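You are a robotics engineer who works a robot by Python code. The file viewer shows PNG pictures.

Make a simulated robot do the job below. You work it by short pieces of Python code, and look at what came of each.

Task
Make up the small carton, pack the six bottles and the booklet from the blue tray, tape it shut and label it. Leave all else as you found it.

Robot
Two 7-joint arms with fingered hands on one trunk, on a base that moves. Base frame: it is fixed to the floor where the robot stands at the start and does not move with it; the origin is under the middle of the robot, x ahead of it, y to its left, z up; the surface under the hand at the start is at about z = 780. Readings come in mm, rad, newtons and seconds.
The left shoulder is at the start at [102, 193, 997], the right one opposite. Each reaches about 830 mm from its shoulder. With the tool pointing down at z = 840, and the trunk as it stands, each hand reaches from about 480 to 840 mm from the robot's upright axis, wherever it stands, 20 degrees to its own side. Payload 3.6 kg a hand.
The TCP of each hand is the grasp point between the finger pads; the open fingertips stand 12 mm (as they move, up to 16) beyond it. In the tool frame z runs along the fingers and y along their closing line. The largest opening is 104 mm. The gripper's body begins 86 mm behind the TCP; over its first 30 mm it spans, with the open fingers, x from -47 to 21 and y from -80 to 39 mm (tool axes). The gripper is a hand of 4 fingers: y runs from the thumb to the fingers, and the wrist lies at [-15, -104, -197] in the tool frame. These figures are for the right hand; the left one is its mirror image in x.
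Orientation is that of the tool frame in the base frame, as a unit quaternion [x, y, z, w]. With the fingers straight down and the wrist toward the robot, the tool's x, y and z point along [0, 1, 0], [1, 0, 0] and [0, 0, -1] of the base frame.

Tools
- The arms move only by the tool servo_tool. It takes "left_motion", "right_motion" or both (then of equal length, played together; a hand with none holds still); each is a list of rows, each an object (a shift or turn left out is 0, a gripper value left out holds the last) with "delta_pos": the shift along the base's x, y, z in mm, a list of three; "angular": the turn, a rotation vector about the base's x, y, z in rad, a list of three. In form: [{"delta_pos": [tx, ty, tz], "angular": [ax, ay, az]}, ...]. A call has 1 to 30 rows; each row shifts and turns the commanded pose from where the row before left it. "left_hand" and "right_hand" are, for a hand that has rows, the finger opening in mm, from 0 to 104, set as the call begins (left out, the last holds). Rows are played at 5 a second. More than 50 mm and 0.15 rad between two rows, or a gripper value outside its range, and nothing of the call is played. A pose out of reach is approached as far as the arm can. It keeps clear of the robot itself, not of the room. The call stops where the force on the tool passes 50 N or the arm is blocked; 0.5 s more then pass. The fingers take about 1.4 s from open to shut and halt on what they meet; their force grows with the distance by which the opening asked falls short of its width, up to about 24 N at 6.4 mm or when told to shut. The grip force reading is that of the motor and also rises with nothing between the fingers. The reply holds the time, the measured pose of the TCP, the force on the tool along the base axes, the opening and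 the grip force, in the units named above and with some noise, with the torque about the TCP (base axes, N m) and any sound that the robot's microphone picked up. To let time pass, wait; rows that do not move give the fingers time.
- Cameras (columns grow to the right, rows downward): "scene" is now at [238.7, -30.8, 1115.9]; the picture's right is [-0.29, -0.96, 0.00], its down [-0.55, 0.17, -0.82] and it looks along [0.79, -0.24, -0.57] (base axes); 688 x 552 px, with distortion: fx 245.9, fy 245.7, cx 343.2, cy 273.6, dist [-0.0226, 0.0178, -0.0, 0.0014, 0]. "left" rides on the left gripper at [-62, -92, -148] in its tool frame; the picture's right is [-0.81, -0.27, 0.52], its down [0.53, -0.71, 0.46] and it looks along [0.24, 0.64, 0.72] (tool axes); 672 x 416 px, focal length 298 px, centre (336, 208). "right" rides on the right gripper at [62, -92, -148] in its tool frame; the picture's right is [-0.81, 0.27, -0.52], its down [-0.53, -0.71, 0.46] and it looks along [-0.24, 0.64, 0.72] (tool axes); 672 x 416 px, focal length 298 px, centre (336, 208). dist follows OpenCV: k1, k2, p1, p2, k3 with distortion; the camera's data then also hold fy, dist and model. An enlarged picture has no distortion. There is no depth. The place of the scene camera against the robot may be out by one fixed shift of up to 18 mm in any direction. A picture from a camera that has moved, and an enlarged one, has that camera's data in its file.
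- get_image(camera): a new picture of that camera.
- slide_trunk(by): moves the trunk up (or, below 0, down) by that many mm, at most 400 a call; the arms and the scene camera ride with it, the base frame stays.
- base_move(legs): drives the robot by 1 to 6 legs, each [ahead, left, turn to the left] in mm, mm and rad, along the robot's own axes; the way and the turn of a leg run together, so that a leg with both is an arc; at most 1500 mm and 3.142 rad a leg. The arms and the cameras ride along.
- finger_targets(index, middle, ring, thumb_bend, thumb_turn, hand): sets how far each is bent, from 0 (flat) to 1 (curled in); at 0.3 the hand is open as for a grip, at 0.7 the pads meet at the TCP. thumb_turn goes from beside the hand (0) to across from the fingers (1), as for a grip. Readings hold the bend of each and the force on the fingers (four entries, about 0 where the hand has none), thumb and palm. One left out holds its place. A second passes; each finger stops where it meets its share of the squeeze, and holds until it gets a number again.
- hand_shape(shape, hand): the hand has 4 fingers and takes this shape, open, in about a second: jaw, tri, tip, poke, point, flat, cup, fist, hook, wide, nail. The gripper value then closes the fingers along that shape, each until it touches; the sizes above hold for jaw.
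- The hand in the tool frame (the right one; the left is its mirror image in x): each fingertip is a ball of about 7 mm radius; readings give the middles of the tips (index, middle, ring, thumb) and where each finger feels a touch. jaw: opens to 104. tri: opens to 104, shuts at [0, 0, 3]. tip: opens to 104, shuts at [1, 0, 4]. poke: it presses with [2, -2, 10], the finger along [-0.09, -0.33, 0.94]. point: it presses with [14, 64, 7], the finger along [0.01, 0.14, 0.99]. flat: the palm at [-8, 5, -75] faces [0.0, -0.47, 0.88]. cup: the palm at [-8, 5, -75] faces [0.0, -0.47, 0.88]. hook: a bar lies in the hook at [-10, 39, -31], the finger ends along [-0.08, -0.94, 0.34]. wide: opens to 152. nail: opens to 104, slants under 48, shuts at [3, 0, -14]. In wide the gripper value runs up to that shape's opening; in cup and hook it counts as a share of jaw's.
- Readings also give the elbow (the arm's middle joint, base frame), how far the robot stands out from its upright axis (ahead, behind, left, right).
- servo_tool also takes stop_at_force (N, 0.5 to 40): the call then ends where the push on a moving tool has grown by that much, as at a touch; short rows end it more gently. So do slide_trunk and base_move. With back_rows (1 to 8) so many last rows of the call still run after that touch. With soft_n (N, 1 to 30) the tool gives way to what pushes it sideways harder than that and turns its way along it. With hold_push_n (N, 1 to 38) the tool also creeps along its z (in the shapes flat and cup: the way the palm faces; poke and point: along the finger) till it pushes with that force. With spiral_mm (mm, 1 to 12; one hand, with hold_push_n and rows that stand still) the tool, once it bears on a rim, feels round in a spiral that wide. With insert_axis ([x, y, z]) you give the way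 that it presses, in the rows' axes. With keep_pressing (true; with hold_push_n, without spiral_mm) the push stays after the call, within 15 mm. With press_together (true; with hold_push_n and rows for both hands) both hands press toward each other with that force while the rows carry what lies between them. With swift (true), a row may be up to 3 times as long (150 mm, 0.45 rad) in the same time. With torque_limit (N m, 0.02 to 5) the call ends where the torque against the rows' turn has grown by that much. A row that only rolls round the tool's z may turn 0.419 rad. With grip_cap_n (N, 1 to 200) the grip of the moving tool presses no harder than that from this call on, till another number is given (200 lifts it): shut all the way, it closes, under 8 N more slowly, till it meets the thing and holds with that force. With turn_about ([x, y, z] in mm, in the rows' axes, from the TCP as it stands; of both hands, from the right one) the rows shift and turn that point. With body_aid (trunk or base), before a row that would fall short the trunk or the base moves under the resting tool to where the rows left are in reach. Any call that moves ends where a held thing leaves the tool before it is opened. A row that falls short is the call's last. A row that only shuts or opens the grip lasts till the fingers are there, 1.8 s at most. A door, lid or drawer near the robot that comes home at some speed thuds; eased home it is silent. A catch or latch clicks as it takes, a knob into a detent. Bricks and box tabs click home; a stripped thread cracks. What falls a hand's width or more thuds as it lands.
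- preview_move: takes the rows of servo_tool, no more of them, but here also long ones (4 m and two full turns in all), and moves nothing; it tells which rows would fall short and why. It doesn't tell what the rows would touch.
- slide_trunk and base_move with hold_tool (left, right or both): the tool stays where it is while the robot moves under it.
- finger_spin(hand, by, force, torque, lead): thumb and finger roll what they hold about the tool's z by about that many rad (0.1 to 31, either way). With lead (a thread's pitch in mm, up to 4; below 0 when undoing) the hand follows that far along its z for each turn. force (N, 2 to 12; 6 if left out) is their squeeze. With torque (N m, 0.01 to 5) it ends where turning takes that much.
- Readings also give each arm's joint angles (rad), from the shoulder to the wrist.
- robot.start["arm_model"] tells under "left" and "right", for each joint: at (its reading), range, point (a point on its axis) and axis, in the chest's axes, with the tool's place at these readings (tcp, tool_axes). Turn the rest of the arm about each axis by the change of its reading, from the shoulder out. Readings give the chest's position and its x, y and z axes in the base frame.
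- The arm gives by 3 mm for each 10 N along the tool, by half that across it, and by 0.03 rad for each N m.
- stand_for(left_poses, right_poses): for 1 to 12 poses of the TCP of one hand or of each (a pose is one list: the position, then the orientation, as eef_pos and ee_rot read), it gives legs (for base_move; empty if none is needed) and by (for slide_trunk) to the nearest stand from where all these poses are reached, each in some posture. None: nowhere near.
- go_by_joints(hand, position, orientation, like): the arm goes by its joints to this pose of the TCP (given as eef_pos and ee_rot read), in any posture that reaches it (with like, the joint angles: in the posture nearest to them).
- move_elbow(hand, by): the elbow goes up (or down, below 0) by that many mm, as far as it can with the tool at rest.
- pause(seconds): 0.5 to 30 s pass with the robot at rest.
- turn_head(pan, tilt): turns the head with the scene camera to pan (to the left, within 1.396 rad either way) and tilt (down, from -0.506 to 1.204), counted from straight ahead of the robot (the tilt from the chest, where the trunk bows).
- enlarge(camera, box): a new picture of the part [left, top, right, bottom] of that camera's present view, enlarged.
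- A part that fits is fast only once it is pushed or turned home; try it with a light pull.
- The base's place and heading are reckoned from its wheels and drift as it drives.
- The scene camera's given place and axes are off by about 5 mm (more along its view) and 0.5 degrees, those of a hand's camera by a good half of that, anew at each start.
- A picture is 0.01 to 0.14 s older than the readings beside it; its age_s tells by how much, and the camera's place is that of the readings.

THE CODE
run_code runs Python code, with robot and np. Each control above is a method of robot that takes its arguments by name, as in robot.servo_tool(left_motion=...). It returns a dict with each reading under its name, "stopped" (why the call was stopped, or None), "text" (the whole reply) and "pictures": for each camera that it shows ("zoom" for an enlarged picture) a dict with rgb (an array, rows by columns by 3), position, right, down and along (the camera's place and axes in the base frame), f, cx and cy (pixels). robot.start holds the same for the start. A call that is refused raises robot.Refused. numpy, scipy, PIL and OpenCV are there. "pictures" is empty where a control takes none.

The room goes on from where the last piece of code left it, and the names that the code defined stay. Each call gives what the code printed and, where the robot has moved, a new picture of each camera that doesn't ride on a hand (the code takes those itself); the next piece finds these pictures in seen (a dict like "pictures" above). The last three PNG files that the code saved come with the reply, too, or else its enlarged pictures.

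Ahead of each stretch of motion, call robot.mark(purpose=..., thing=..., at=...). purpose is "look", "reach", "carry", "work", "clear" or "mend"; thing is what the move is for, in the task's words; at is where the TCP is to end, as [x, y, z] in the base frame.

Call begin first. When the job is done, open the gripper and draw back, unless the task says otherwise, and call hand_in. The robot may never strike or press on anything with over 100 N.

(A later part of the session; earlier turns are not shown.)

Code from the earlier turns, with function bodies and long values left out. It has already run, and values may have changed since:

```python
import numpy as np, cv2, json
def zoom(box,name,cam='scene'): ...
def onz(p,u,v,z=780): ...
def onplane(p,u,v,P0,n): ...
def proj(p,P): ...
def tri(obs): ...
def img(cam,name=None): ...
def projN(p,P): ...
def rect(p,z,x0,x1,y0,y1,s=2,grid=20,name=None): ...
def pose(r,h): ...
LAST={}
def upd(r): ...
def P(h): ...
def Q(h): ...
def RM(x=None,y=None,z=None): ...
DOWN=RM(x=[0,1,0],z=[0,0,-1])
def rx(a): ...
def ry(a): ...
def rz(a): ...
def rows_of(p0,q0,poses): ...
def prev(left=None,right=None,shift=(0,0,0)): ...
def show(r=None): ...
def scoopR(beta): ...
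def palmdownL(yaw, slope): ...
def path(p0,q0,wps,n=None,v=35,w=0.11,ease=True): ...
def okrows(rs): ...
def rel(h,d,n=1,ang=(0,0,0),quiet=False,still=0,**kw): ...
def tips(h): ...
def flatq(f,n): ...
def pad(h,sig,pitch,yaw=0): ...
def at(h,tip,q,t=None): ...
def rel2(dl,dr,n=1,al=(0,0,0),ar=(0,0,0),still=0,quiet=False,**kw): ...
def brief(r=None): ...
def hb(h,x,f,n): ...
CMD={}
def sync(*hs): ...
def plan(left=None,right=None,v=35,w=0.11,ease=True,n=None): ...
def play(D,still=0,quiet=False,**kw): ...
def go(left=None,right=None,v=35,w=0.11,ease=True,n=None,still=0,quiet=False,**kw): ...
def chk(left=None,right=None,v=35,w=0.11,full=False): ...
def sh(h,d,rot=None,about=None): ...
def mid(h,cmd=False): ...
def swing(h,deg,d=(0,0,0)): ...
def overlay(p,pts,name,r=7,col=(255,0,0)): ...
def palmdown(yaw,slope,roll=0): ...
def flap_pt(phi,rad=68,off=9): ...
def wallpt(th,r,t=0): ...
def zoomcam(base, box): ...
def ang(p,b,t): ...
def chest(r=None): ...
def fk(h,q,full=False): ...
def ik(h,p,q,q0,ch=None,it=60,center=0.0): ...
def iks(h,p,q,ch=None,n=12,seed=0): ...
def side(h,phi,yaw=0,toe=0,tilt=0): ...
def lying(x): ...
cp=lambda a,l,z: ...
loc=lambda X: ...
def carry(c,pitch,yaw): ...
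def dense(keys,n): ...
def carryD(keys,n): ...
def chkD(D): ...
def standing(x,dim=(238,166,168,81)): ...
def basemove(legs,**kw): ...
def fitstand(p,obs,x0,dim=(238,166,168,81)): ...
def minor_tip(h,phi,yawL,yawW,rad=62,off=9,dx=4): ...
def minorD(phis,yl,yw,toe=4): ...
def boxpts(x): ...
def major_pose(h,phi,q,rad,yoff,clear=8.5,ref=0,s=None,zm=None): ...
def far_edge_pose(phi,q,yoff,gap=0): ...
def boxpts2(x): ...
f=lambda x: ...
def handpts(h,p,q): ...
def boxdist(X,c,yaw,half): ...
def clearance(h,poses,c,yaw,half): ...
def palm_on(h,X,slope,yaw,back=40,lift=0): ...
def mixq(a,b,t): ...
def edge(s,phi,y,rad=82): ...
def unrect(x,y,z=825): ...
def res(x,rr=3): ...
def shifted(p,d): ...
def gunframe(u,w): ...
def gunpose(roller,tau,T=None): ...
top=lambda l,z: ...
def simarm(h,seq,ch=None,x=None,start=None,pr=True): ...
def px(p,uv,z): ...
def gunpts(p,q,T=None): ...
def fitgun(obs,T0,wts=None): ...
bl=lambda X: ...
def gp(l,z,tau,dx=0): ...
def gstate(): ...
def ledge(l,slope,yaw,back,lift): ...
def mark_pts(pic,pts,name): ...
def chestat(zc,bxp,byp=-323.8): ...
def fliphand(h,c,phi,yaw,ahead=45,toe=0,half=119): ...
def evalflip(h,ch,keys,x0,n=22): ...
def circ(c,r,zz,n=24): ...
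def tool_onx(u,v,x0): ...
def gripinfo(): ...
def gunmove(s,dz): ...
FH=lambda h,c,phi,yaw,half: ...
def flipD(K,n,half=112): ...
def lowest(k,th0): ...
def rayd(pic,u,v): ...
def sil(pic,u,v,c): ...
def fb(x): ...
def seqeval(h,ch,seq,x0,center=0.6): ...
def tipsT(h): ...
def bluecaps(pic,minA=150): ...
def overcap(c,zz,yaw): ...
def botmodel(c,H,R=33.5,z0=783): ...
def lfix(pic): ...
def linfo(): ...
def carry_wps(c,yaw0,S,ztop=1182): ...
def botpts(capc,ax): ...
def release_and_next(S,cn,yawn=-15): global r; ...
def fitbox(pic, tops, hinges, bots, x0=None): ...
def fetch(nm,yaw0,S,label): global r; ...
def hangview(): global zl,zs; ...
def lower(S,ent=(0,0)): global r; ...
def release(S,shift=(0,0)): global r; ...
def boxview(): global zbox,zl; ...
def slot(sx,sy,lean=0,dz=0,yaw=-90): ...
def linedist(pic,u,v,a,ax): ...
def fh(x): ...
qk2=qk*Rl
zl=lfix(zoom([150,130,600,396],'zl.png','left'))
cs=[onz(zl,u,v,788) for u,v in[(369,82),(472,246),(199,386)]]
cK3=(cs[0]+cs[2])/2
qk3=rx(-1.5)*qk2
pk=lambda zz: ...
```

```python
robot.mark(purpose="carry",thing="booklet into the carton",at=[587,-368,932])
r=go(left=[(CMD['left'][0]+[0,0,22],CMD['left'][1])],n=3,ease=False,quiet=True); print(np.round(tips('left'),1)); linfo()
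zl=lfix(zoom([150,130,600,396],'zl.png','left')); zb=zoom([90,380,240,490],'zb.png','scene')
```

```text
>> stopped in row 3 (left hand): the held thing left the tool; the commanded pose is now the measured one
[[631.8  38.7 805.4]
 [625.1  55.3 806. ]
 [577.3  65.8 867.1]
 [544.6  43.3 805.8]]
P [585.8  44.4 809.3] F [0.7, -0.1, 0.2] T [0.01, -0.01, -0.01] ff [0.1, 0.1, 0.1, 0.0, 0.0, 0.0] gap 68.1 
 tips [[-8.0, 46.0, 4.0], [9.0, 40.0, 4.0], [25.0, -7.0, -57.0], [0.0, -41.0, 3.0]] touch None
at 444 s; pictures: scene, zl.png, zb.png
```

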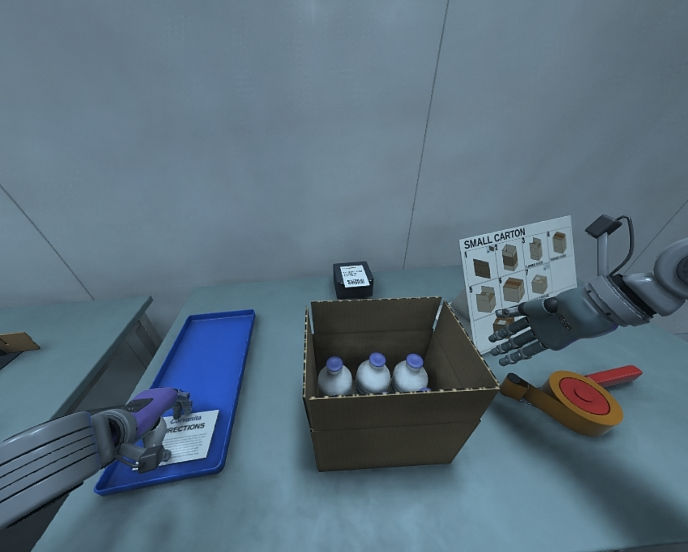

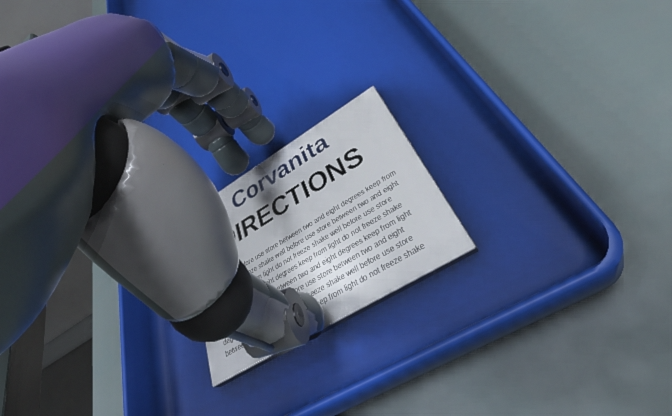

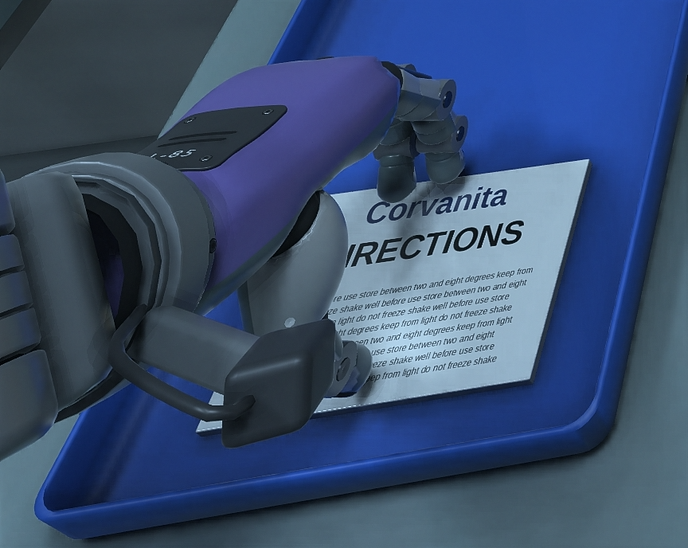

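```python
cs=[onz(zl,u,v,788) for u,v in[(374,86),(477,250),(212,386)]]; print(np.round(cs,1)); cK=(cs[0]+cs[2])/2; e=cs[2]-cs[1]; yK=np.degrees(np.arctan2(-e[0],e[1])); print(cK,yK)
print('right rim',[onz(zl,u,v,800).round(1) for u,v in[(612,235),(500,102),(420,10)]],'left rim',[onz(zl,u,v,800).round(1) for u,v in[(124,400),(121,200)]])
qw=rz(yK-90)*DOWN
tgt=(np.array([cK[0],cK[1],828.])-qw.apply([4,0,0]),qw)
robot.mark(purpose="mend",thing="booklet, take it by its ends",at=[float(a) for a in tgt[0]-[0,0,40]])
sync('left')
WL=[(CMD['left'][0]+[0,0,22],mixq(CMD['left'][1],qw,0.25)),tgt]
chk(left=WL,w=0.14)
r=go(left=WL,w=0.14,left_hand=104,grip_cap_n=200,quiet=True)
r=upd(robot.hand_shape(shape='wide',hand='left'))
r=go(left=[(tgt[0]-[0,0,16],qw)],n=3,still=2,left_hand=131,quiet=True)
print(tipsT('left').round(1),LAST['left_finger_gap'],np.round(tips('left'),1))
zl=lfix(zoom([130,100,630,416],'zl.png','left'))
```

```text
[[630.2 -15.3 788. ]
 [544.8 -18.6 788. ]
 [541.1 102.2 788. ]]
[585.6   43.46 788.  ] 1.7802686369478984
right rim [array([529.5, -52.9, 800. ]), array([582.7, -51.8, 800. ]), array([642.4, -49.8, 800. ])] left rim [array([547.6, 141.4, 800. ]), array([651.6, 141.8, 800. ])]
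13 rows: every row is in reach
[[ -6.   72.8  -5.6]
 [ 11.1  72.8  -4.8]
 [ 27.1  73.1  -7.9]
 [  0.  -73.1  -6.5]] 131.4 [[578.7 -28.4 816.8]
 [595.8 -27.8 816.1]
 [611.8 -27.6 819.3]
 [580.  117.6 818. ]]
at 449 s; pictures: scene, zl.png
```

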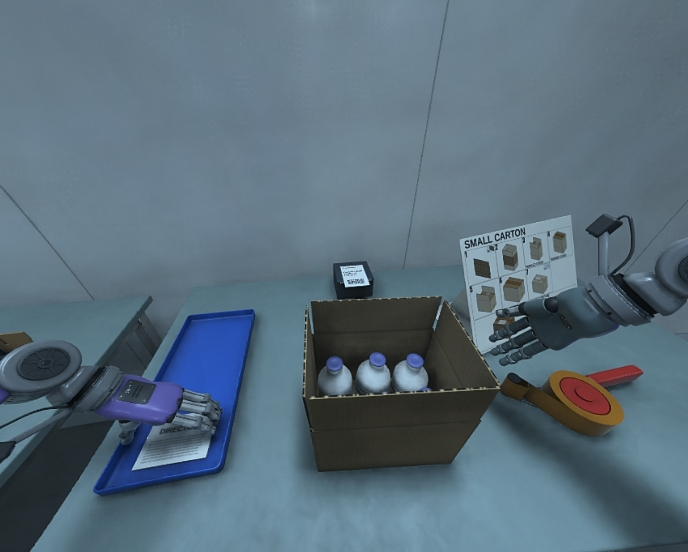

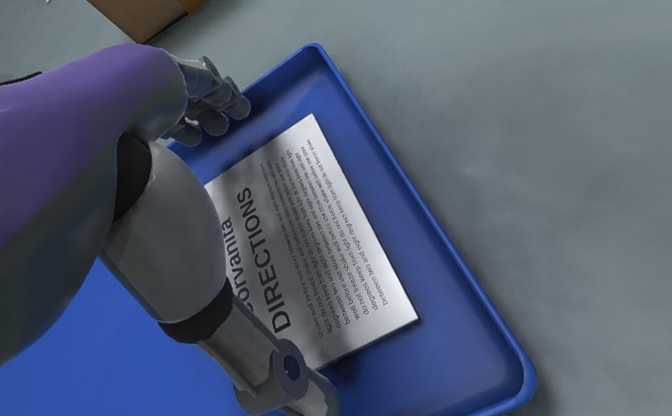

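```python
print([onz(zl,u,v,788).round(1) for u,v in[(312,114),(417,317)]])
p0=CMD['left'][0]+[0,-1,0]
r=go(left=[(p0-[0,0,25.5],qw)],n=5,quiet=True); print(np.round(tips('left'),1),LAST['left_contact_force'])
robot.mark(purpose="work",thing="booklet, pinch it by its ends",at=[float(a) for a in p0-[0,0,28]])
r=upd(robot.servo_tool(left_motion=[{}]*4,hold_push_n=13)); sync('left'); print(np.round(tips('left'),1),LAST['left_finger forces'])
r=upd(robot.servo_tool(left_motion=[{}]*7,left_hand=0,grip_cap_n=12,hold_push_n=13)); sync('left')
print(np.round(tips('left'),1)); linfo()
z1=zoom([225,145,345,220],'z1.png','left'); z2=zoom([305,330,425,405],'z2.png','left')
```

```text
[array([547.7, -18.8, 788. ]), array([542.4, 100.3, 788. ])]
[[579.1 -28.8 792.7]
 [597.5 -28.1 792. ]
 [612.2 -28.  795.2]
 [579.8 116.5 792.7]] [0.0, -0.3, 1.9]
[[578.9 -29.  792.2]
 [594.7 -29.3 792.2]
 [611.9 -28.2 794.9]
 [579.5 116.3 789.9]] [0.1, 9.8, 0.0, 0.0, 3.4, 0.0]
[[577.5 -22.9 788. ]
 [594.5 -29.7 791. ]
 [612.7 -20.5 790.3]
 [579.1 109.5 790.4]]
P [582.1  40.1 787.9] F [-1.2, -1.9, 13.7] T [-0.4, -0.09, -0.06] ff [4.7, 4.7, 1.1, 0.1, 6.0, 0.1] gap 118.7 
 tips [[-7.0, 63.0, 2.0], [10.0, 70.0, -1.0], [29.0, 62.0, -1.0], [-1.0, -69.0, -4.0]] touch [[-5.9, 61.9, 4.4], [7.7, 72.3, 6.3], [27.5, 57.7, 0.6], [-0.1, -68.4, 0.9]]
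at 454 s; pictures: scene, z1.png, z2.png
```

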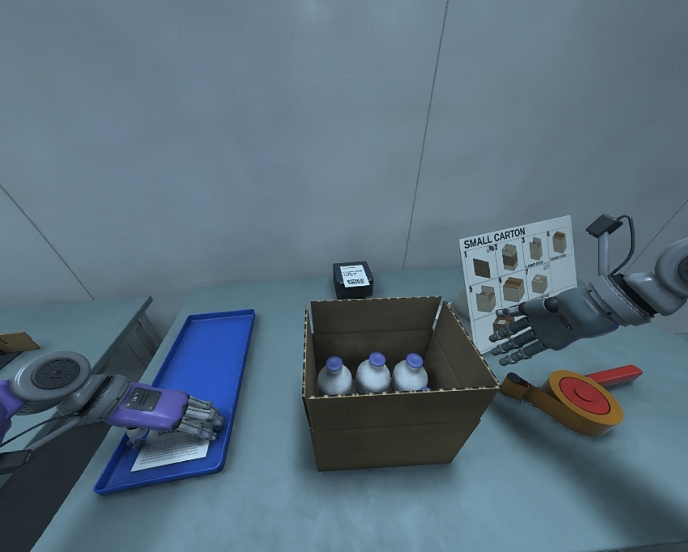

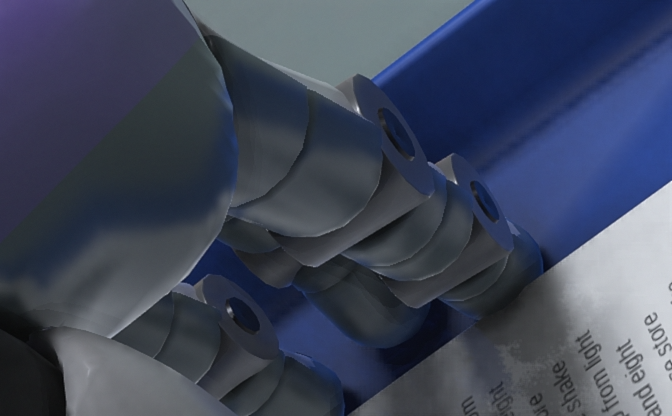

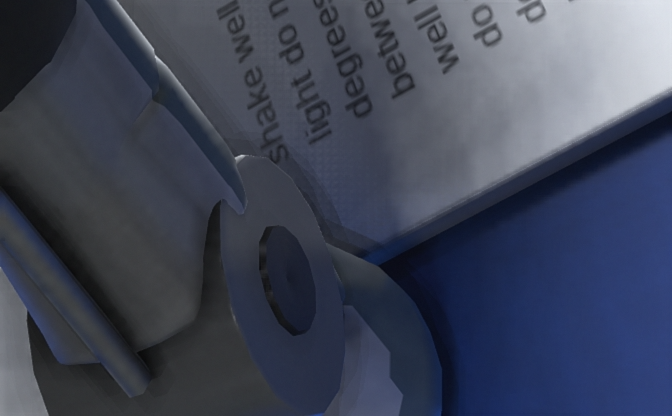

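```python
th=np.array(tips('left')[3]); sync('left'); p0,q0=CMD['left']
def piv(a,d=np.zeros(3)):
    R=rz(yK)*rx(-a)*rz(-yK); return (th+R.apply(p0-th)+d,R*q0)
Dp=[piv(a) for a in(1,3,5.5,8,10.5,12.5,13)]
robot.mark(purpose="work",thing="booklet, raise one end onto the tray's rim",at=[float(a) for a in piv(13,np.array([2,-66,0]))[0]])
r=upd(robot.servo_tool(left_motion=rows_of(p0,q0,Dp),hold_push_n=6)); sync('left'); print(r['stopped'])
print(np.round(tips('left'),1)); linfo()
zl=lfix(zoom([130,100,630,416],'zl.png','left')); zb=zoom([90,380,240,490],'zb.png','scene')
```

```text
stopped in row 6 (left hand): the held thing left the tool; the commanded pose is now the measured one
[[577.3   6.4 800.5]
 [594.5  -3.9 803.5]
 [612.8  -8.1 808.3]
 [579.9  96.2 791.4]]
P [582.5  47.3 801.7] F [-1.0, 3.4, 7.5] T [0.44, 0.05, 0.01] ff [0.0, 0.0, 0.0, 0.0, 7.2, 0.0] gap 89.6 
 tips [[-7.0, 40.0, 6.0], [10.0, 51.0, 5.0], [29.0, 57.0, 1.0], [-1.0, -50.0, 4.0]] touch [None, None, None, [-4.5, -56.2, 9.5]]
at 456 s; pictures: scene, zl.png, zb.png
```

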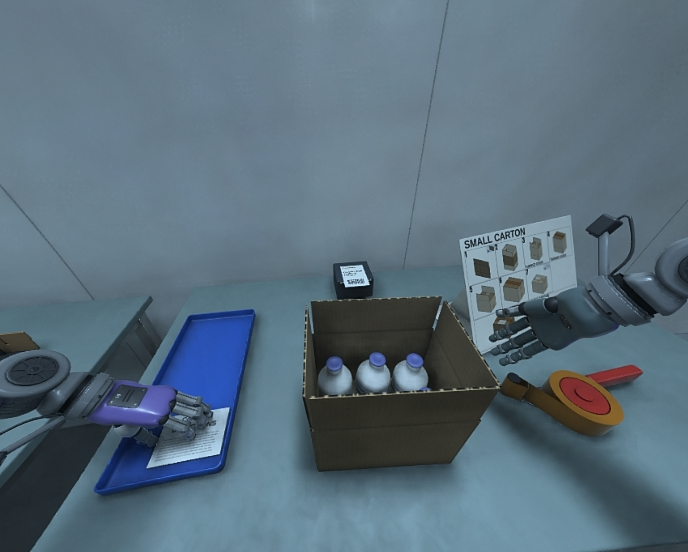

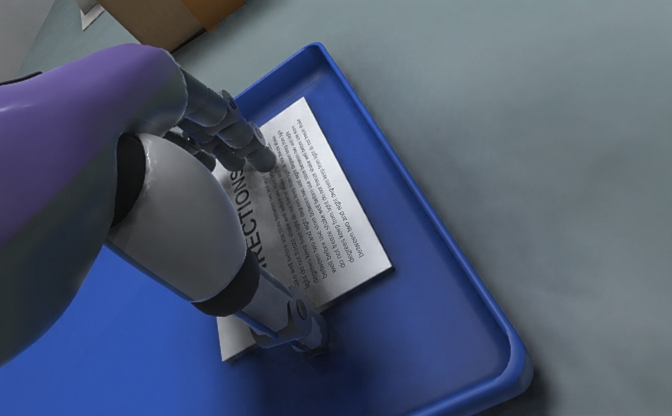

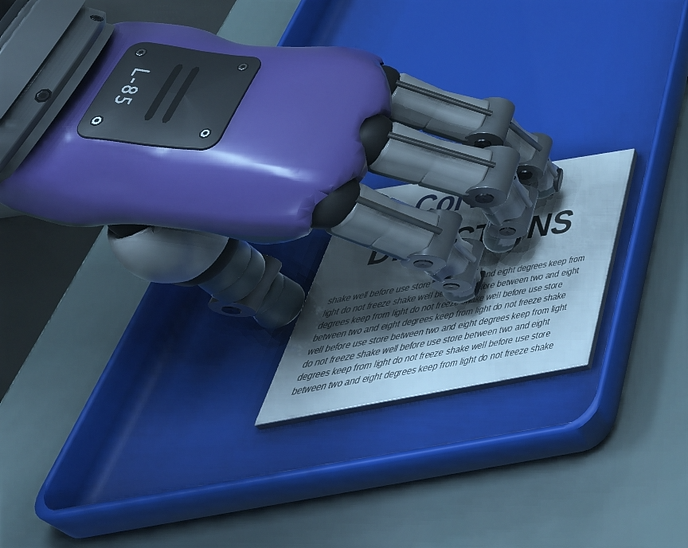

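```python
cs=[onz(zl,u,v,788) for u,v in[(304,97),(393,267),(223,362)]]; print(np.round(cs,1)); cK=(cs[0]+cs[2])/2
BK=np.array([onz(zb,u,v,788) for u,v in[(636,149),(589,364),(256,425)]]); print(BK.round(1),(BK[0]+BK[2])/2)
e=cs[1]-cs[0]; yK=np.degrees(np.arctan2(-e[0],e[1])); e=cs[2]-cs[1]; print(cK,yK,np.degrees(np.arctan2(e[1],e[0])))
print('tray',onz(zb,590,425,800).round(1),onz(zb,45,510,800).round(1))
qk=rz(yK)*DOWN; tgt=(np.array([cK[0],cK[1],822.]),qk)
robot.mark(purpose="mend",thing="booklet, raise one edge with the index",at=[float(cK[0]),float(cK[1]),794.])
sync('left')
WL=[(CMD['left'][0]+[0,0,22],mixq(CMD['left'][1],qk,0.12)),tgt]
r=go(left=WL,w=0.14,left_hand=104,grip_cap_n=200,quiet=True)
r=upd(robot.hand_shape(shape='tip',hand='left'))
print(tipsT('left').round(1),LAST['left_finger_gap'],np.round(tips('left'),1))
zl=lfix(zoom([150,130,600,396],'zl.png','left'))
```

```text
[[548.9 -33.6 788. ]
 [540.7  86.9 788. ]
 [626.1  92.3 788. ]]
[[632.9 -36.7 788. ]
 [548.5 -41.9 788. ]
 [540.9  77.9 788. ]] [586.89  20.62 788.  ]
[587.5   29.36 788.  ] 3.861712241067928 3.621023442871374
tray [523.8 -53.2 800. ] [517.8 130.8 800. ]
[[ -0.6  58.9   3.1]
 [ 10.2  -3.2 -45.3]
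 [ 24.8  -8.5 -49.8]
 [  0.8 -59.9   1. ]] 98.4 [[646.8  30.4 818.2]
 [583.5  37.  865.7]
 [577.2  51.3 870.2]
 [528.2  23.9 818.7]]
at 460 s; pictures: scene, zl.png
```

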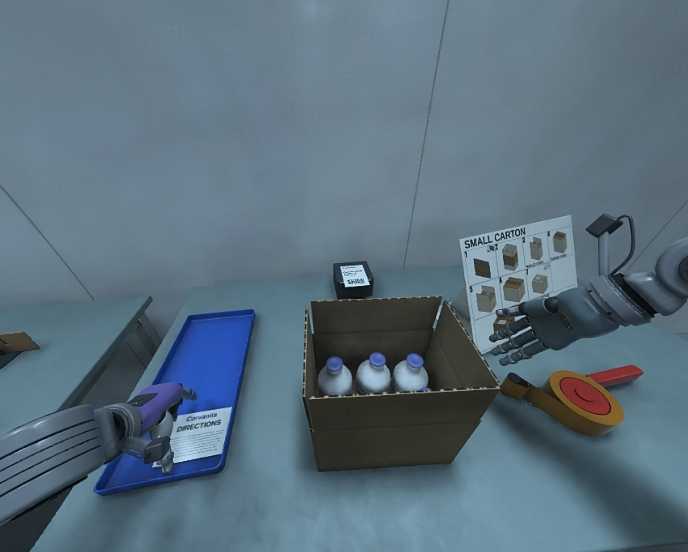

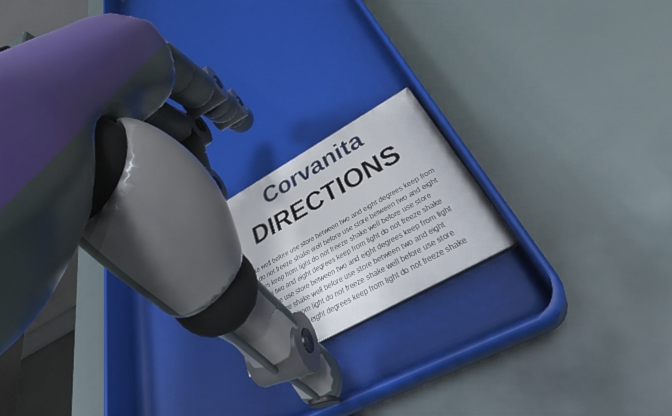

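```python
cs=[onz(zl,u,v,788) for u,v in[(406,88),(517,243),(320,342),(228,200)]]; print(np.round(cs,1))
zb=zoom([90,380,240,490],'zb.png','scene'); z1=zoom([390,170,530,330],'z1.png','left')
```

```text
[[635.5 -43.7 788. ]
 [550.1 -49.9 788. ]
 [544.2  34.6 788. ]
 [628.2  66.1 788. ]]
at 460 s; pictures: zb.png, z1.png
```

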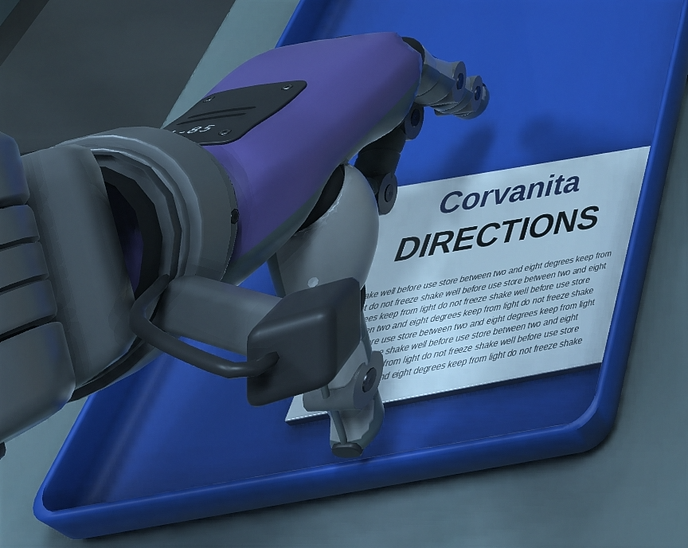

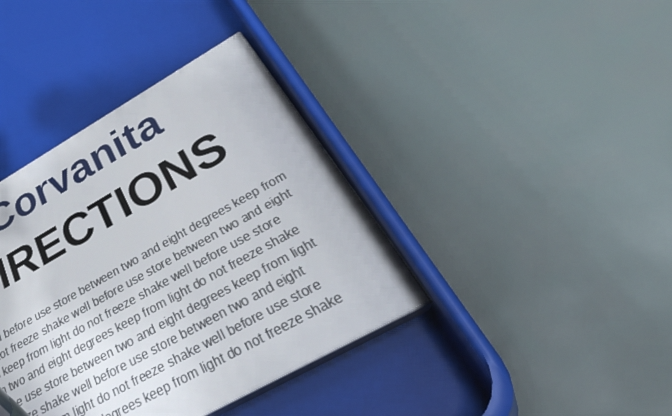

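```python
nl=onz(zb,286,422,788); print(nl)
cK=np.array([588.7,13.2,0]); yK=4.0; qk=rz(yK)*ry(0.3)*DOWN
pk=lambda zz:(np.array([cK[0]+1,cK[1],zz])-qk.apply([0,0,3.5]),qk)
r=go(left=[pk(803),pk(793.5)],v=8,left_hand=95,quiet=True); print(np.round(tips('left'),1)[[0,3]],LAST['left_contact_force'])
robot.mark(purpose="work",thing="booklet, pinch it by its edges",at=[float(a) for a in pk(789)[0]])
r=upd(robot.servo_tool(left_motion=[{}]*3,hold_push_n=4)); sync('left'); print(np.round(tips('left'),1)[[0,3]],LAST['left_finger forces'])
r=upd(robot.servo_tool(left_motion=[{}]*9,left_hand=0,grip_cap_n=8,hold_push_n=12)); sync('left')
print(np.round(tips('left'),1)[[0,3]]); linfo()
z1=zoom([270,185,390,260],'z1.png','left'); z2=zoom([305,300,425,375],'z2.png','left')
```

```text
[540.9   66.68 788.  ]
[[643.6  14.7 790.9]
 [534.5   8.  791.1]] [-0.2, 0.1, 0.0]
[[645.   14.6 789. ]
 [535.2   7.1 789.8]] [1.3, 0.0, 0.0, 0.0, 2.6, 0.1]
[[637.1  15.5 788.1]
 [542.7   8.9 791. ]]
P [591.2  12.  794.2] F [-0.5, 0.9, 12.7] T [-0.06, 0.29, 0.03] ff [6.4, 0.0, 0.1, 0.0, 11.4, 0.0] gap 89.6 
 tips [[0.0, 46.0, 6.0], [9.0, -4.0, -52.0], [26.0, -7.0, -60.0], [0.0, -49.0, 3.0]] touch [[-0.3, 44.7, 9.4], None, None, [-1.9, -53.2, 9.0]]
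at 465 s; pictures: scene, z1.png, z2.png
```

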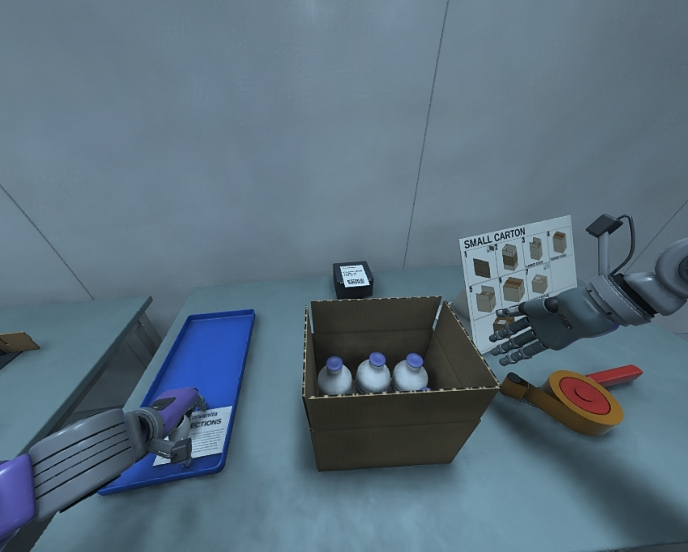

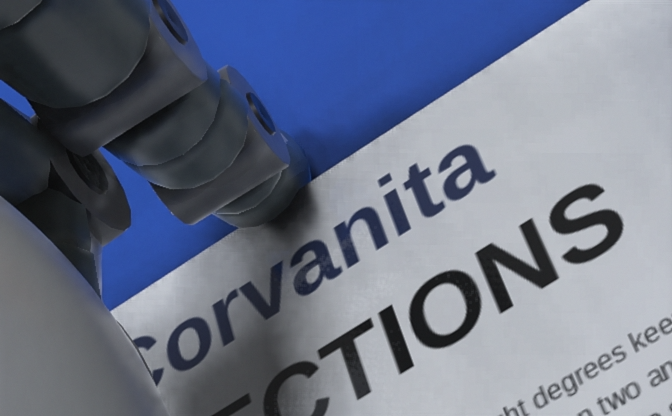

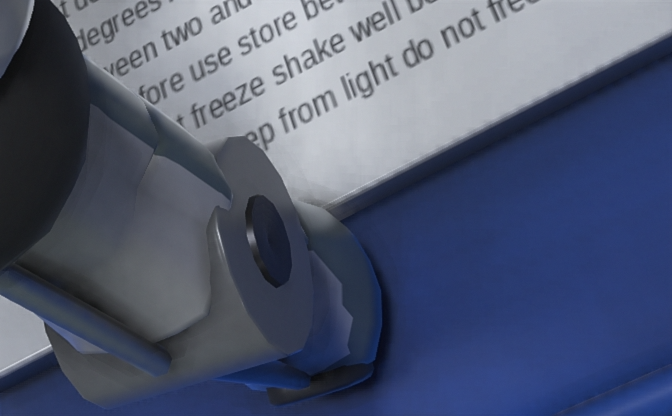

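```python
th=np.array(tips('left')[3]); sync('left'); p0,q0=CMD['left']
def piv(a,d=np.zeros(3)):
    R=rz(yK)*ry(-a)*rz(-yK); return (th+R.apply(p0-th)+d,R*q0)
Dp=[piv(a,np.array([0,min(a,6)*0.5,0])) for a in(1.5,4,7,10,12.5,14)]
robot.mark(purpose="work",thing="booklet, raise its far edge",at=[float(a) for a in Dp[-1][0]])
r=upd(robot.servo_tool(left_motion=rows_of(p0,q0,Dp),hold_push_n=7)); sync('left'); print(r['stopped'])
print(np.round(tips('left'),1)[[0,3]]); linfo()
zl=lfix(zoom([150,130,600,396],'zl.png','left')); z1=zoom([270,185,390,260],'z1.png','left')
```

```text
stopped in row 6 (left hand): the held thing left the tool; the commanded pose is now the measured one
[[628.   16.3 810. ]
 [554.6  12.  794.6]]
P [588.2  13.5 806.7] F [-0.7, 0.1, 0.4] T [-0.04, -0.01, -0.01] ff [0.1, 0.0, 0.0, 0.1, 0.0, 0.0] gap 75.2 
 tips [[0.0, 40.0, 6.0], [9.0, -2.0, -58.0], [25.0, -6.0, -64.0], [1.0, -35.0, 4.0]] touch None
at 467 s; pictures: scene, zl.png, z1.png
```

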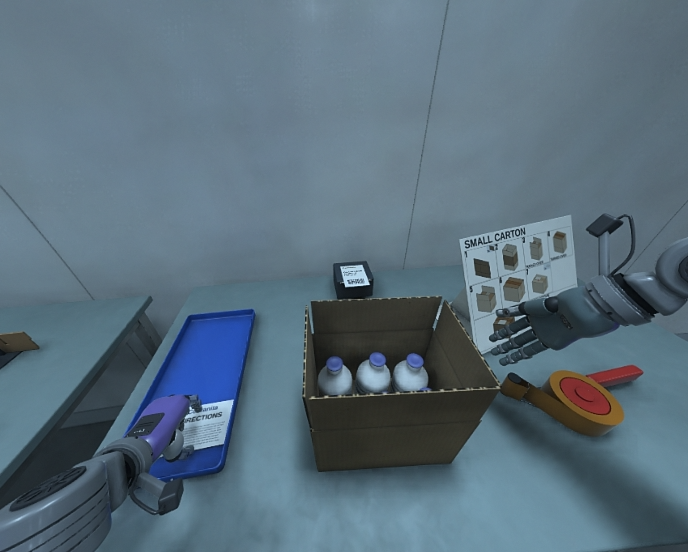

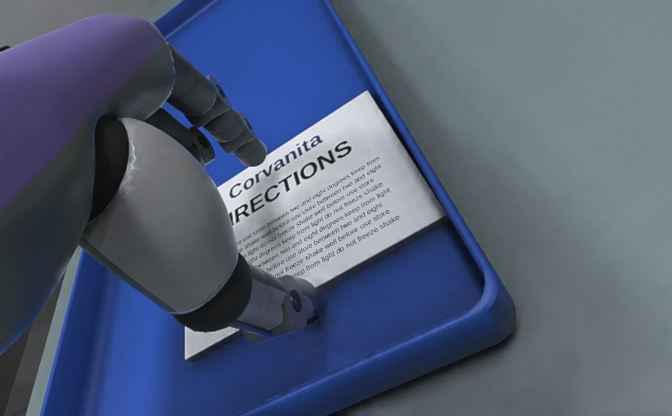

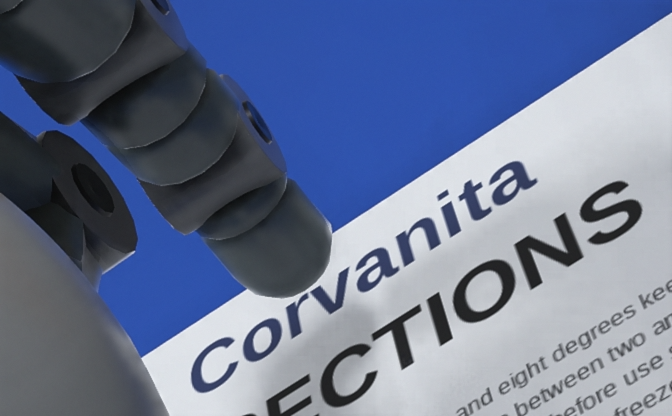

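```python
cs=[onz(zl,u,v,788) for u,v in[(367,91),(446,215),(186,360)]]; print(np.round(cs,1)); cK=(cs[0]+cs[2])/2; e=cs[2]-cs[1]; yK=np.degrees(np.arctan2(-e[0],e[1])); print(cK,yK)
qk=rz(yK)*ry(-1)*DOWN
pk=lambda zz:(np.array([cK[0]+1,cK[1],zz])-qk.apply([0,0,3.5]),qk)
robot.mark(purpose="mend",thing="booklet, pinch it by its edges",at=[float(a) for a in pk(789)[0]])
sync('left')
r=go(left=[pk(802)],n=4,still=1,left_hand=96,grip_cap_n=200,quiet=True)
r=go(left=[pk(792)],n=3,quiet=True); print(np.round(tips('left'),1)[[0,3]],LAST['left_contact_force'],LAST['left_finger forces'])
r=upd(robot.servo_tool(left_motion=[{}]*3,hold_push_n=6)); sync('left'); print(np.round(tips('left'),1)[[0,3]],LAST['left_finger forces'])
r=upd(robot.servo_tool(left_motion=[{}]*9,left_hand=0,grip_cap_n=8,hold_push_n=16)); sync('left')
print(np.round(tips('left'),1)[[0,3]]); linfo()
z1=zoom([270,185,390,260],'z1.png','left'); z2=zoom([305,300,425,375],'z2.png','left')
```

```text
[[646.5 -42.  788. ]
 [562.7 -49.3 788. ]
 [552.5  69.6 788. ]]
[599.5   13.84 788.  ] 4.917454563025203
[[654.9  18.7 794. ]
 [544.1   8.8 792.2]] [-0.5, 0.4, -0.1] [0.0, 0.1, 0.0, 0.0, 0.7, 0.0]
[[655.4  17.8 792.3]
 [544.6   7.9 790.9]] [0.0, 0.1, 0.0, 0.0, 5.5, 0.0]
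[[639.5  15.8 791.7]
 [546.    8.3 791.2]]
P [599.3  12.8 795.1] F [-0.9, -0.1, 16.7] T [-0.05, 0.3, 0.02] ff [10.3, 0.1, 0.0, 0.0, 13.2, 0.0] gap 77.8 
 tips [[-0.0, 40.0, 4.0], [9.0, -4.0, -54.0], [25.0, -7.0, -62.0], [-0.0, -54.0, 3.0]] touch [[-0.6, 41.1, 8.7], None, None, [-2.1, -56.9, 7.6]]
at 473 s; pictures: scene, z1.png, z2.png
```

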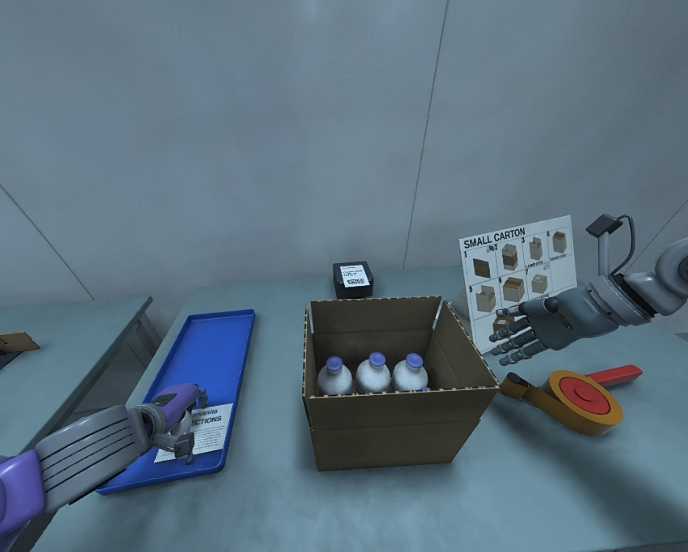

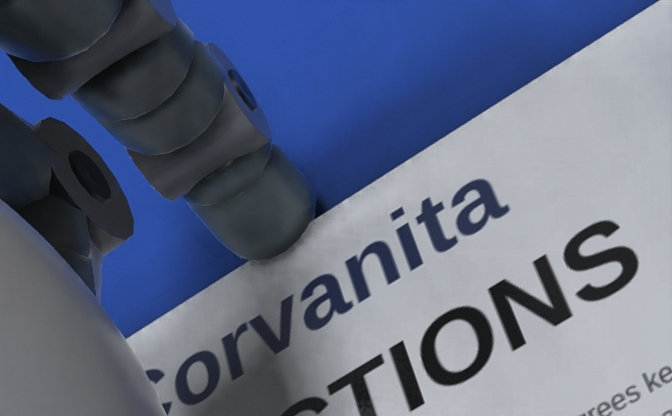

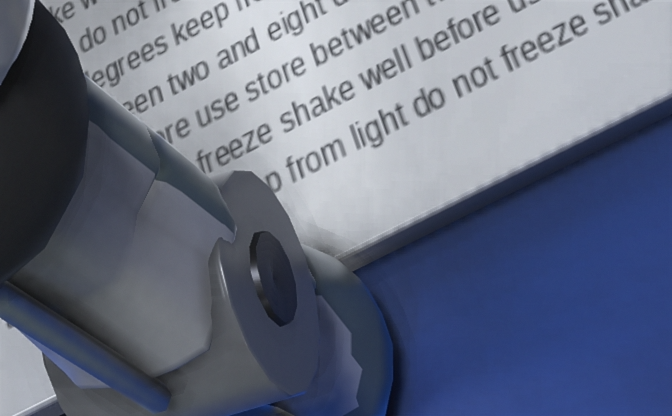

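```python
cK=np.array([593.5,12.6,0]); qk=rz(yK)*ry(0.8)*DOWN
pk=lambda zz:(np.array([cK[0]+2,cK[1],zz])-qk.apply([0,0,3.5]),qk)
sync('left')
r=go(left=[pk(796)],n=2,still=2,left_hand=95,grip_cap_n=200,quiet=True); print(np.round(tips('left'),1)[[0,3]])
r=upd(robot.servo_tool(left_motion=rows_of(*CMD['left'],[pk(792.5)])+[{}]*3,hold_push_n=4)); sync('left'); print(np.round(tips('left'),1)[[0,3]],LAST['left_finger forces'])
r=upd(robot.servo_tool(left_motion=[{}]*9,left_hand=0,grip_cap_n=8,hold_push_n=16)); sync('left')
print(np.round(tips('left'),1)[[0,3]]); linfo()
z1=zoom([270,185,390,260],'z1.png','left'); z2=zoom([305,300,425,375],'z2.png','left'); zl=lfix(zoom([150,130,600,396],'zl.png','left'))
```

```text
[[648.5  17.3 789.6]
 [537.7   7.  791.7]]
[[647.4  16.7 788.9]
 [543.    8.  790.1]] [3.6, 0.1, 0.0, 0.0, 0.5, 0.0]
[[646.8  17.4 789.1]
 [549.2   9.  789.3]]
P [599.   12.5 793.7] F [-1.7, 1.8, 18.1] T [0.03, -0.26, 0.0] ff [12.1, 0.0, 0.1, 0.0, 7.0, 0.0] gap 91.7 
 tips [[1.0, 48.0, 5.0], [8.0, -3.0, -58.0], [25.0, -3.0, -65.0], [1.0, -50.0, 4.0]] touch [[-1.2, 53.2, 10.4], None, None, [-0.7, -53.0, 10.0]]
at 478 s; pictures: scene, z1.png, z2.png, zl.png
```

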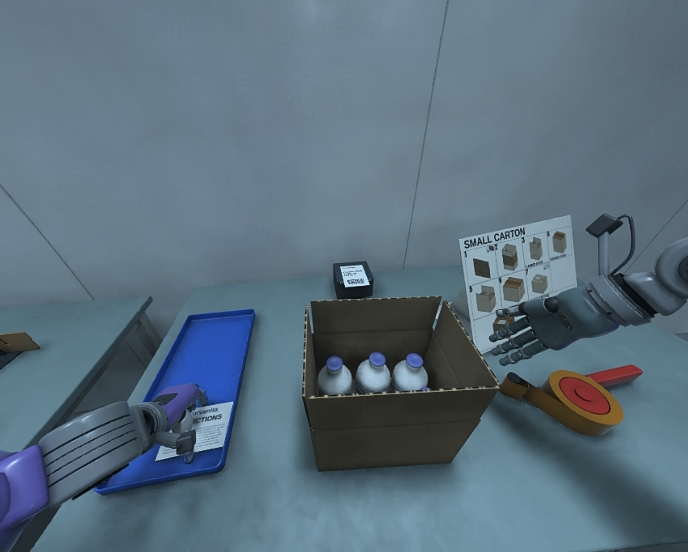

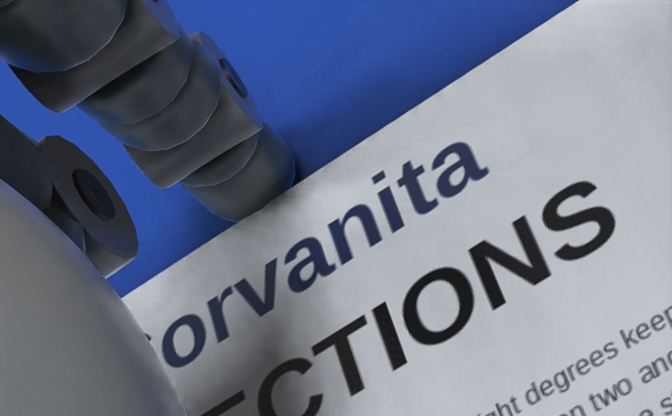

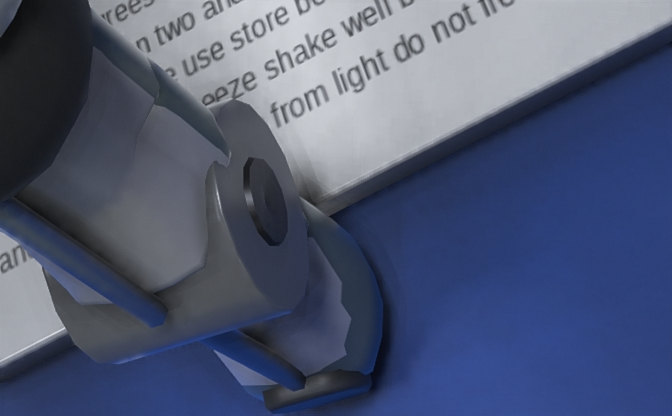

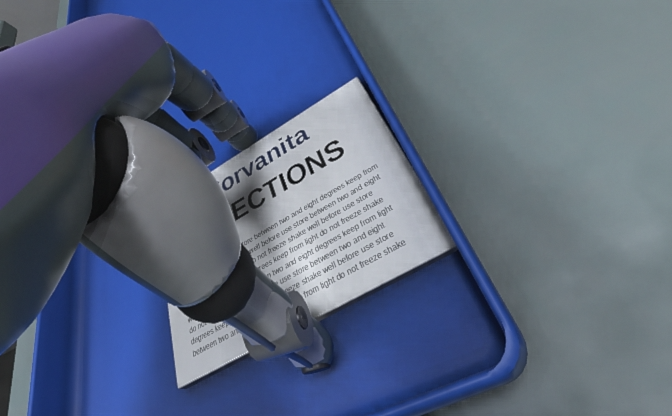

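```python
th=np.array(tips('left')[3]); sync('left'); p0,q0=CMD['left']
Dp=[piv(a,np.array([0,min(a,6)*0.4,0])) for a in(1,2.2,3.4,4.5)]
robot.mark(purpose="work",thing="booklet, raise its far edge",at=[float(a) for a in Dp[-1][0]])
r=upd(robot.servo_tool(left_motion=rows_of(p0,q0,Dp),hold_push_n=11,grip_cap_n=6)); sync('left'); print(r['stopped'])
print(np.round(tips('left'),1)[[0,3]]); linfo()
z1=zoom([270,185,390,260],'z1.png','left'); z2=zoom([305,300,425,375],'z2.png','left'); zl=lfix(zoom([150,130,600,396],'zl.png','left'))
```

```text
None
[[642.7  19.1 793.6]
 [547.2   9.3 789.7]]
P [596.1  14.8 796.7] F [3.0, -1.1, 12.4] T [-0.1, 0.63, 0.08] ff [3.6, 0.0, 0.0, 0.0, 15.4, 0.0] gap 90.8 
 tips [[-0.0, 47.0, 5.0], [8.0, -3.0, -58.0], [25.0, -4.0, -66.0], [-1.0, -50.0, 5.0]] touch [[-0.6, 40.8, 6.2], None, None, [-3.3, -53.0, 9.8]]
at 479 s; pictures: scene, z1.png, z2.png, zl.png
```

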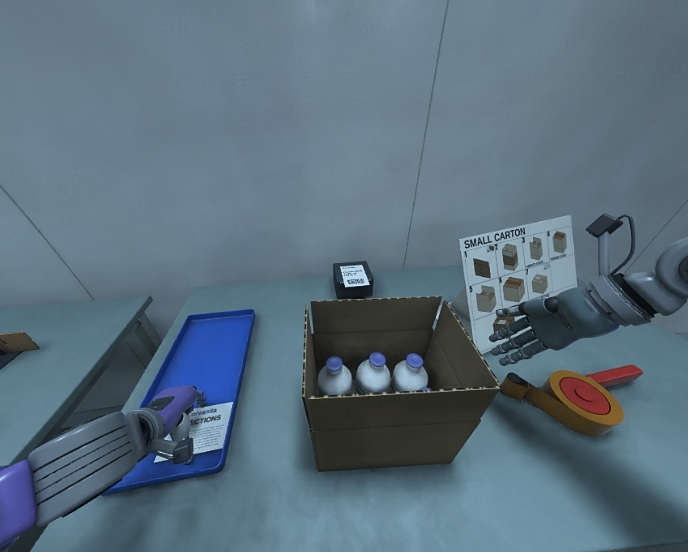

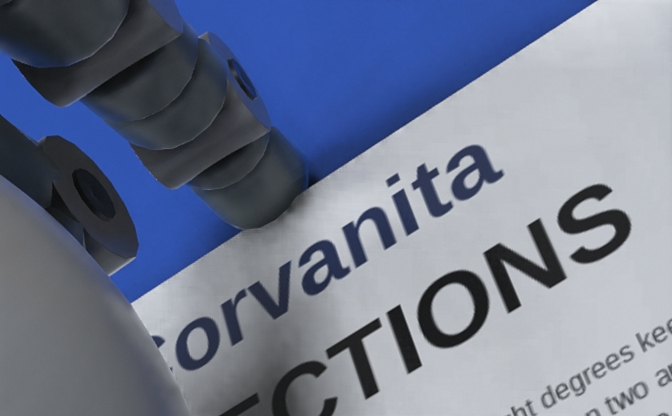

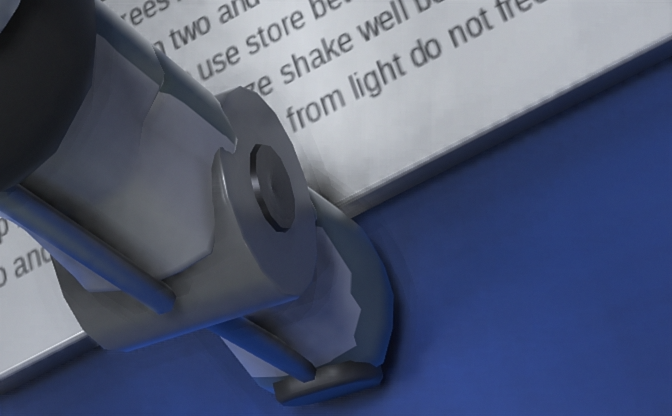

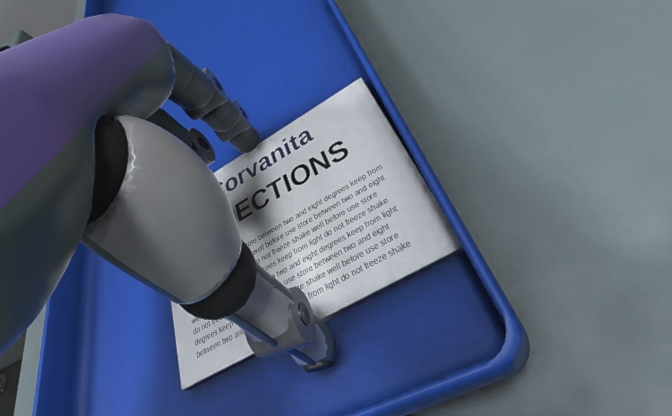

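```python
th=np.array(tips('left')[3]); sync('left'); p0,q0=CMD['left']
Dp=[piv(a,np.array([0,a*0.5,0])) for a in(1.2,3,5,7)]
r=upd(robot.servo_tool(left_motion=rows_of(p0,q0,Dp),hold_push_n=11,grip_cap_n=6)); sync('left'); print(r['stopped'])
print(np.round(tips('left'),1)[[0,3]]); linfo()
z1=zoom([270,185,390,260],'z1.png','left'); z2=zoom([305,300,425,375],'z2.png','left'); zl=lfix(zoom([150,130,600,396],'zl.png','left'))
```

```text
None
[[640.4  20.4 806.2]
 [545.9   9.  791.1]]
P [593.8  16.  803.7] F [1.4, -2.0, 15.5] T [-0.24, 0.79, 0.11] ff [3.0, 0.1, 0.1, 0.0, 18.4, 0.0] gap 86.1 
 tips [[-0.0, 47.0, 5.0], [8.0, -3.0, -58.0], [25.0, -4.0, -66.0], [-2.0, -50.0, 4.0]] touch [[0.1, 41.0, 4.6], None, None, [-5.1, -55.1, 10.0]]
at 481 s; pictures: scene, z1.png, z2.png, zl.png
```

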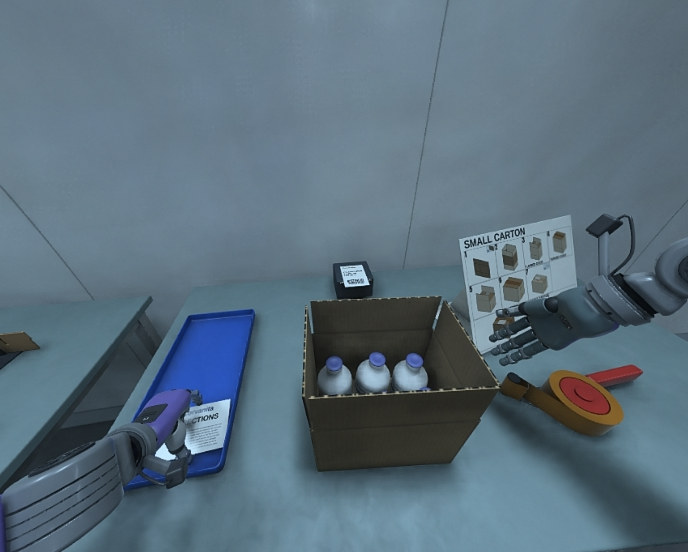

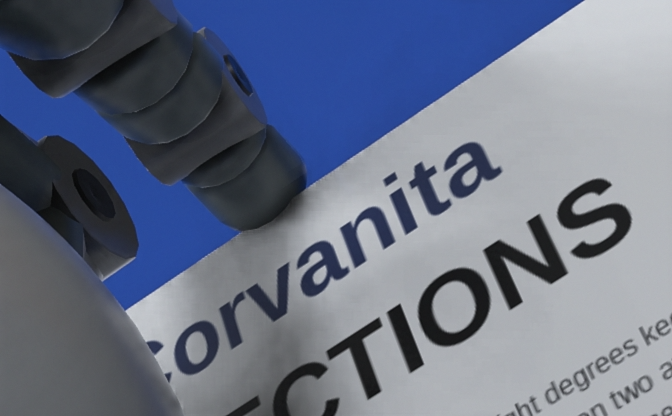

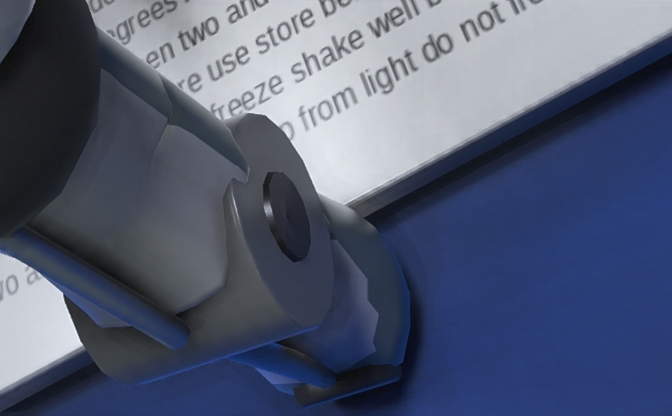

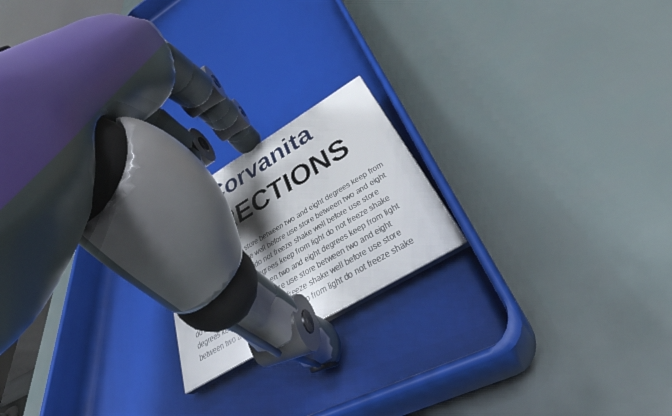

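```python
th=np.array(tips('left')[3]); ix=np.array(tips('left')[0]); sync('left'); p0,q0=CMD['left']
nr=onz(zl,467,243,787.3); nl=onz(zl,184,393,787.3); print('near corners',nr.round(1),nl.round(1))
o_,d_=rayd(zl,359,75); ts=np.linspace(100,400,3000); X=o_+ts[:,None]*d_; fr=X[np.argmin(np.abs(np.linalg.norm(X-nr,axis=1)-85)+(X[:,2]<787)*100+(X[:,2]>830)*100)]; print('far right',fr.round(1),np.degrees(np.arcsin((fr[2]-787.3)/85)))
print('rim',[onz(zl,u,v,800).round(1) for u,v in[(518,312),(440,180),(370,60)]],[onz(zl,u,v,800).round(1) for u,v in[(500,345),(360,415)]])
def swing(a,yw,d):
    R=rz(yK+yw)*ry(-a)*rz(-yK); return (th+R.apply(p0-th)+np.array([d[0],d[1],0]),R*q0),R
keys=[[0,0,0,0],[5,-2,3,7],[9,-14,9,16],[10.5,-30,13,21],[10.5,-43,15,22]]
ks=dense(keys,14); Dp=[]
for k in ks:
    pq,R=swing(k[0],k[1],k[2:]); Dp.append(pq); T_=lambda X:th+R.apply(X-th)+np.array([k[2],k[3],0])
    a,b=T_(nr-[0,0,4]),T_(fr-[0,0,4]); a[2]=783.3; yw_=-49+(a[0]-560)*0.03
    t=(yw_-a[1])/(b[1]-a[1]); print(k.round(0),a.round(0),b.round(0),'crosses wall at z',(a+t*(b-a))[2].round(0) if 0<t<1 else None)
chkD({'left':Dp})
```

```text
near corners [559.4 -49.4 787.3] [545.5  72.8 787.3]
far right [642.  -40.2 805. ] 11.994527227671592
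rim [array([530.3, -54.5, 800. ]), array([577.4, -51.4, 800. ]), array([653.7, -46.8, 800. ])] [array([524.3, -46.8, 800. ]), array([518.3,  -4.3, 800. ])]
[ 1. -0.  0.  1.] [560. -48. 783.] [642. -39. 802.] crosses wall at z None
[ 2. -0.  1.  3.] [560. -47. 783.] [642. -38. 805.] crosses wall at z None
[ 4. -1.  2.  5.] [561. -44. 783.] [642. -37. 807.] crosses wall at z None
[ 5. -2.  3.  8.] [561. -42. 783.] [642. -37. 809.] crosses wall at z None
[ 7. -5.  5. 11.] [560. -40. 783.] [640. -38. 812.] crosses wall at z None
[ 8. -9.  7. 14.] [558. -37. 783.] [638. -42. 814.] crosses wall at z None
[  9. -14.   9.  16.] [555. -35. 783.] [634. -46. 815.] crosses wall at z None
[ 10. -19.  10.  18.] [552. -33. 783.] [629. -50. 816.] crosses wall at z 815.0
[ 10. -24.  12.  20.] [548. -31. 783.] [623. -54. 817.] crosses wall at z 810.0
[ 10. -29.  13.  21.] [543. -28. 783.] [616. -58. 817.] crosses wall at z 807.0
[ 10. -33.  14.  21.] [540. -27. 783.] [610. -62. 817.] crosses wall at z 806.0
[ 10. -37.  14.  22.] [537. -25. 783.] [604. -65. 817.] crosses wall at z 805.0
[ 10. -41.  15.  22.] [533. -23. 783.] [598. -67. 817.] crosses wall at z 804.0
[ 10. -43.  15.  22.] [532. -22. 783.] [595. -69. 817.] crosses wall at z 804.0
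True every row is in reach
at 481 s; pictures: scene
```

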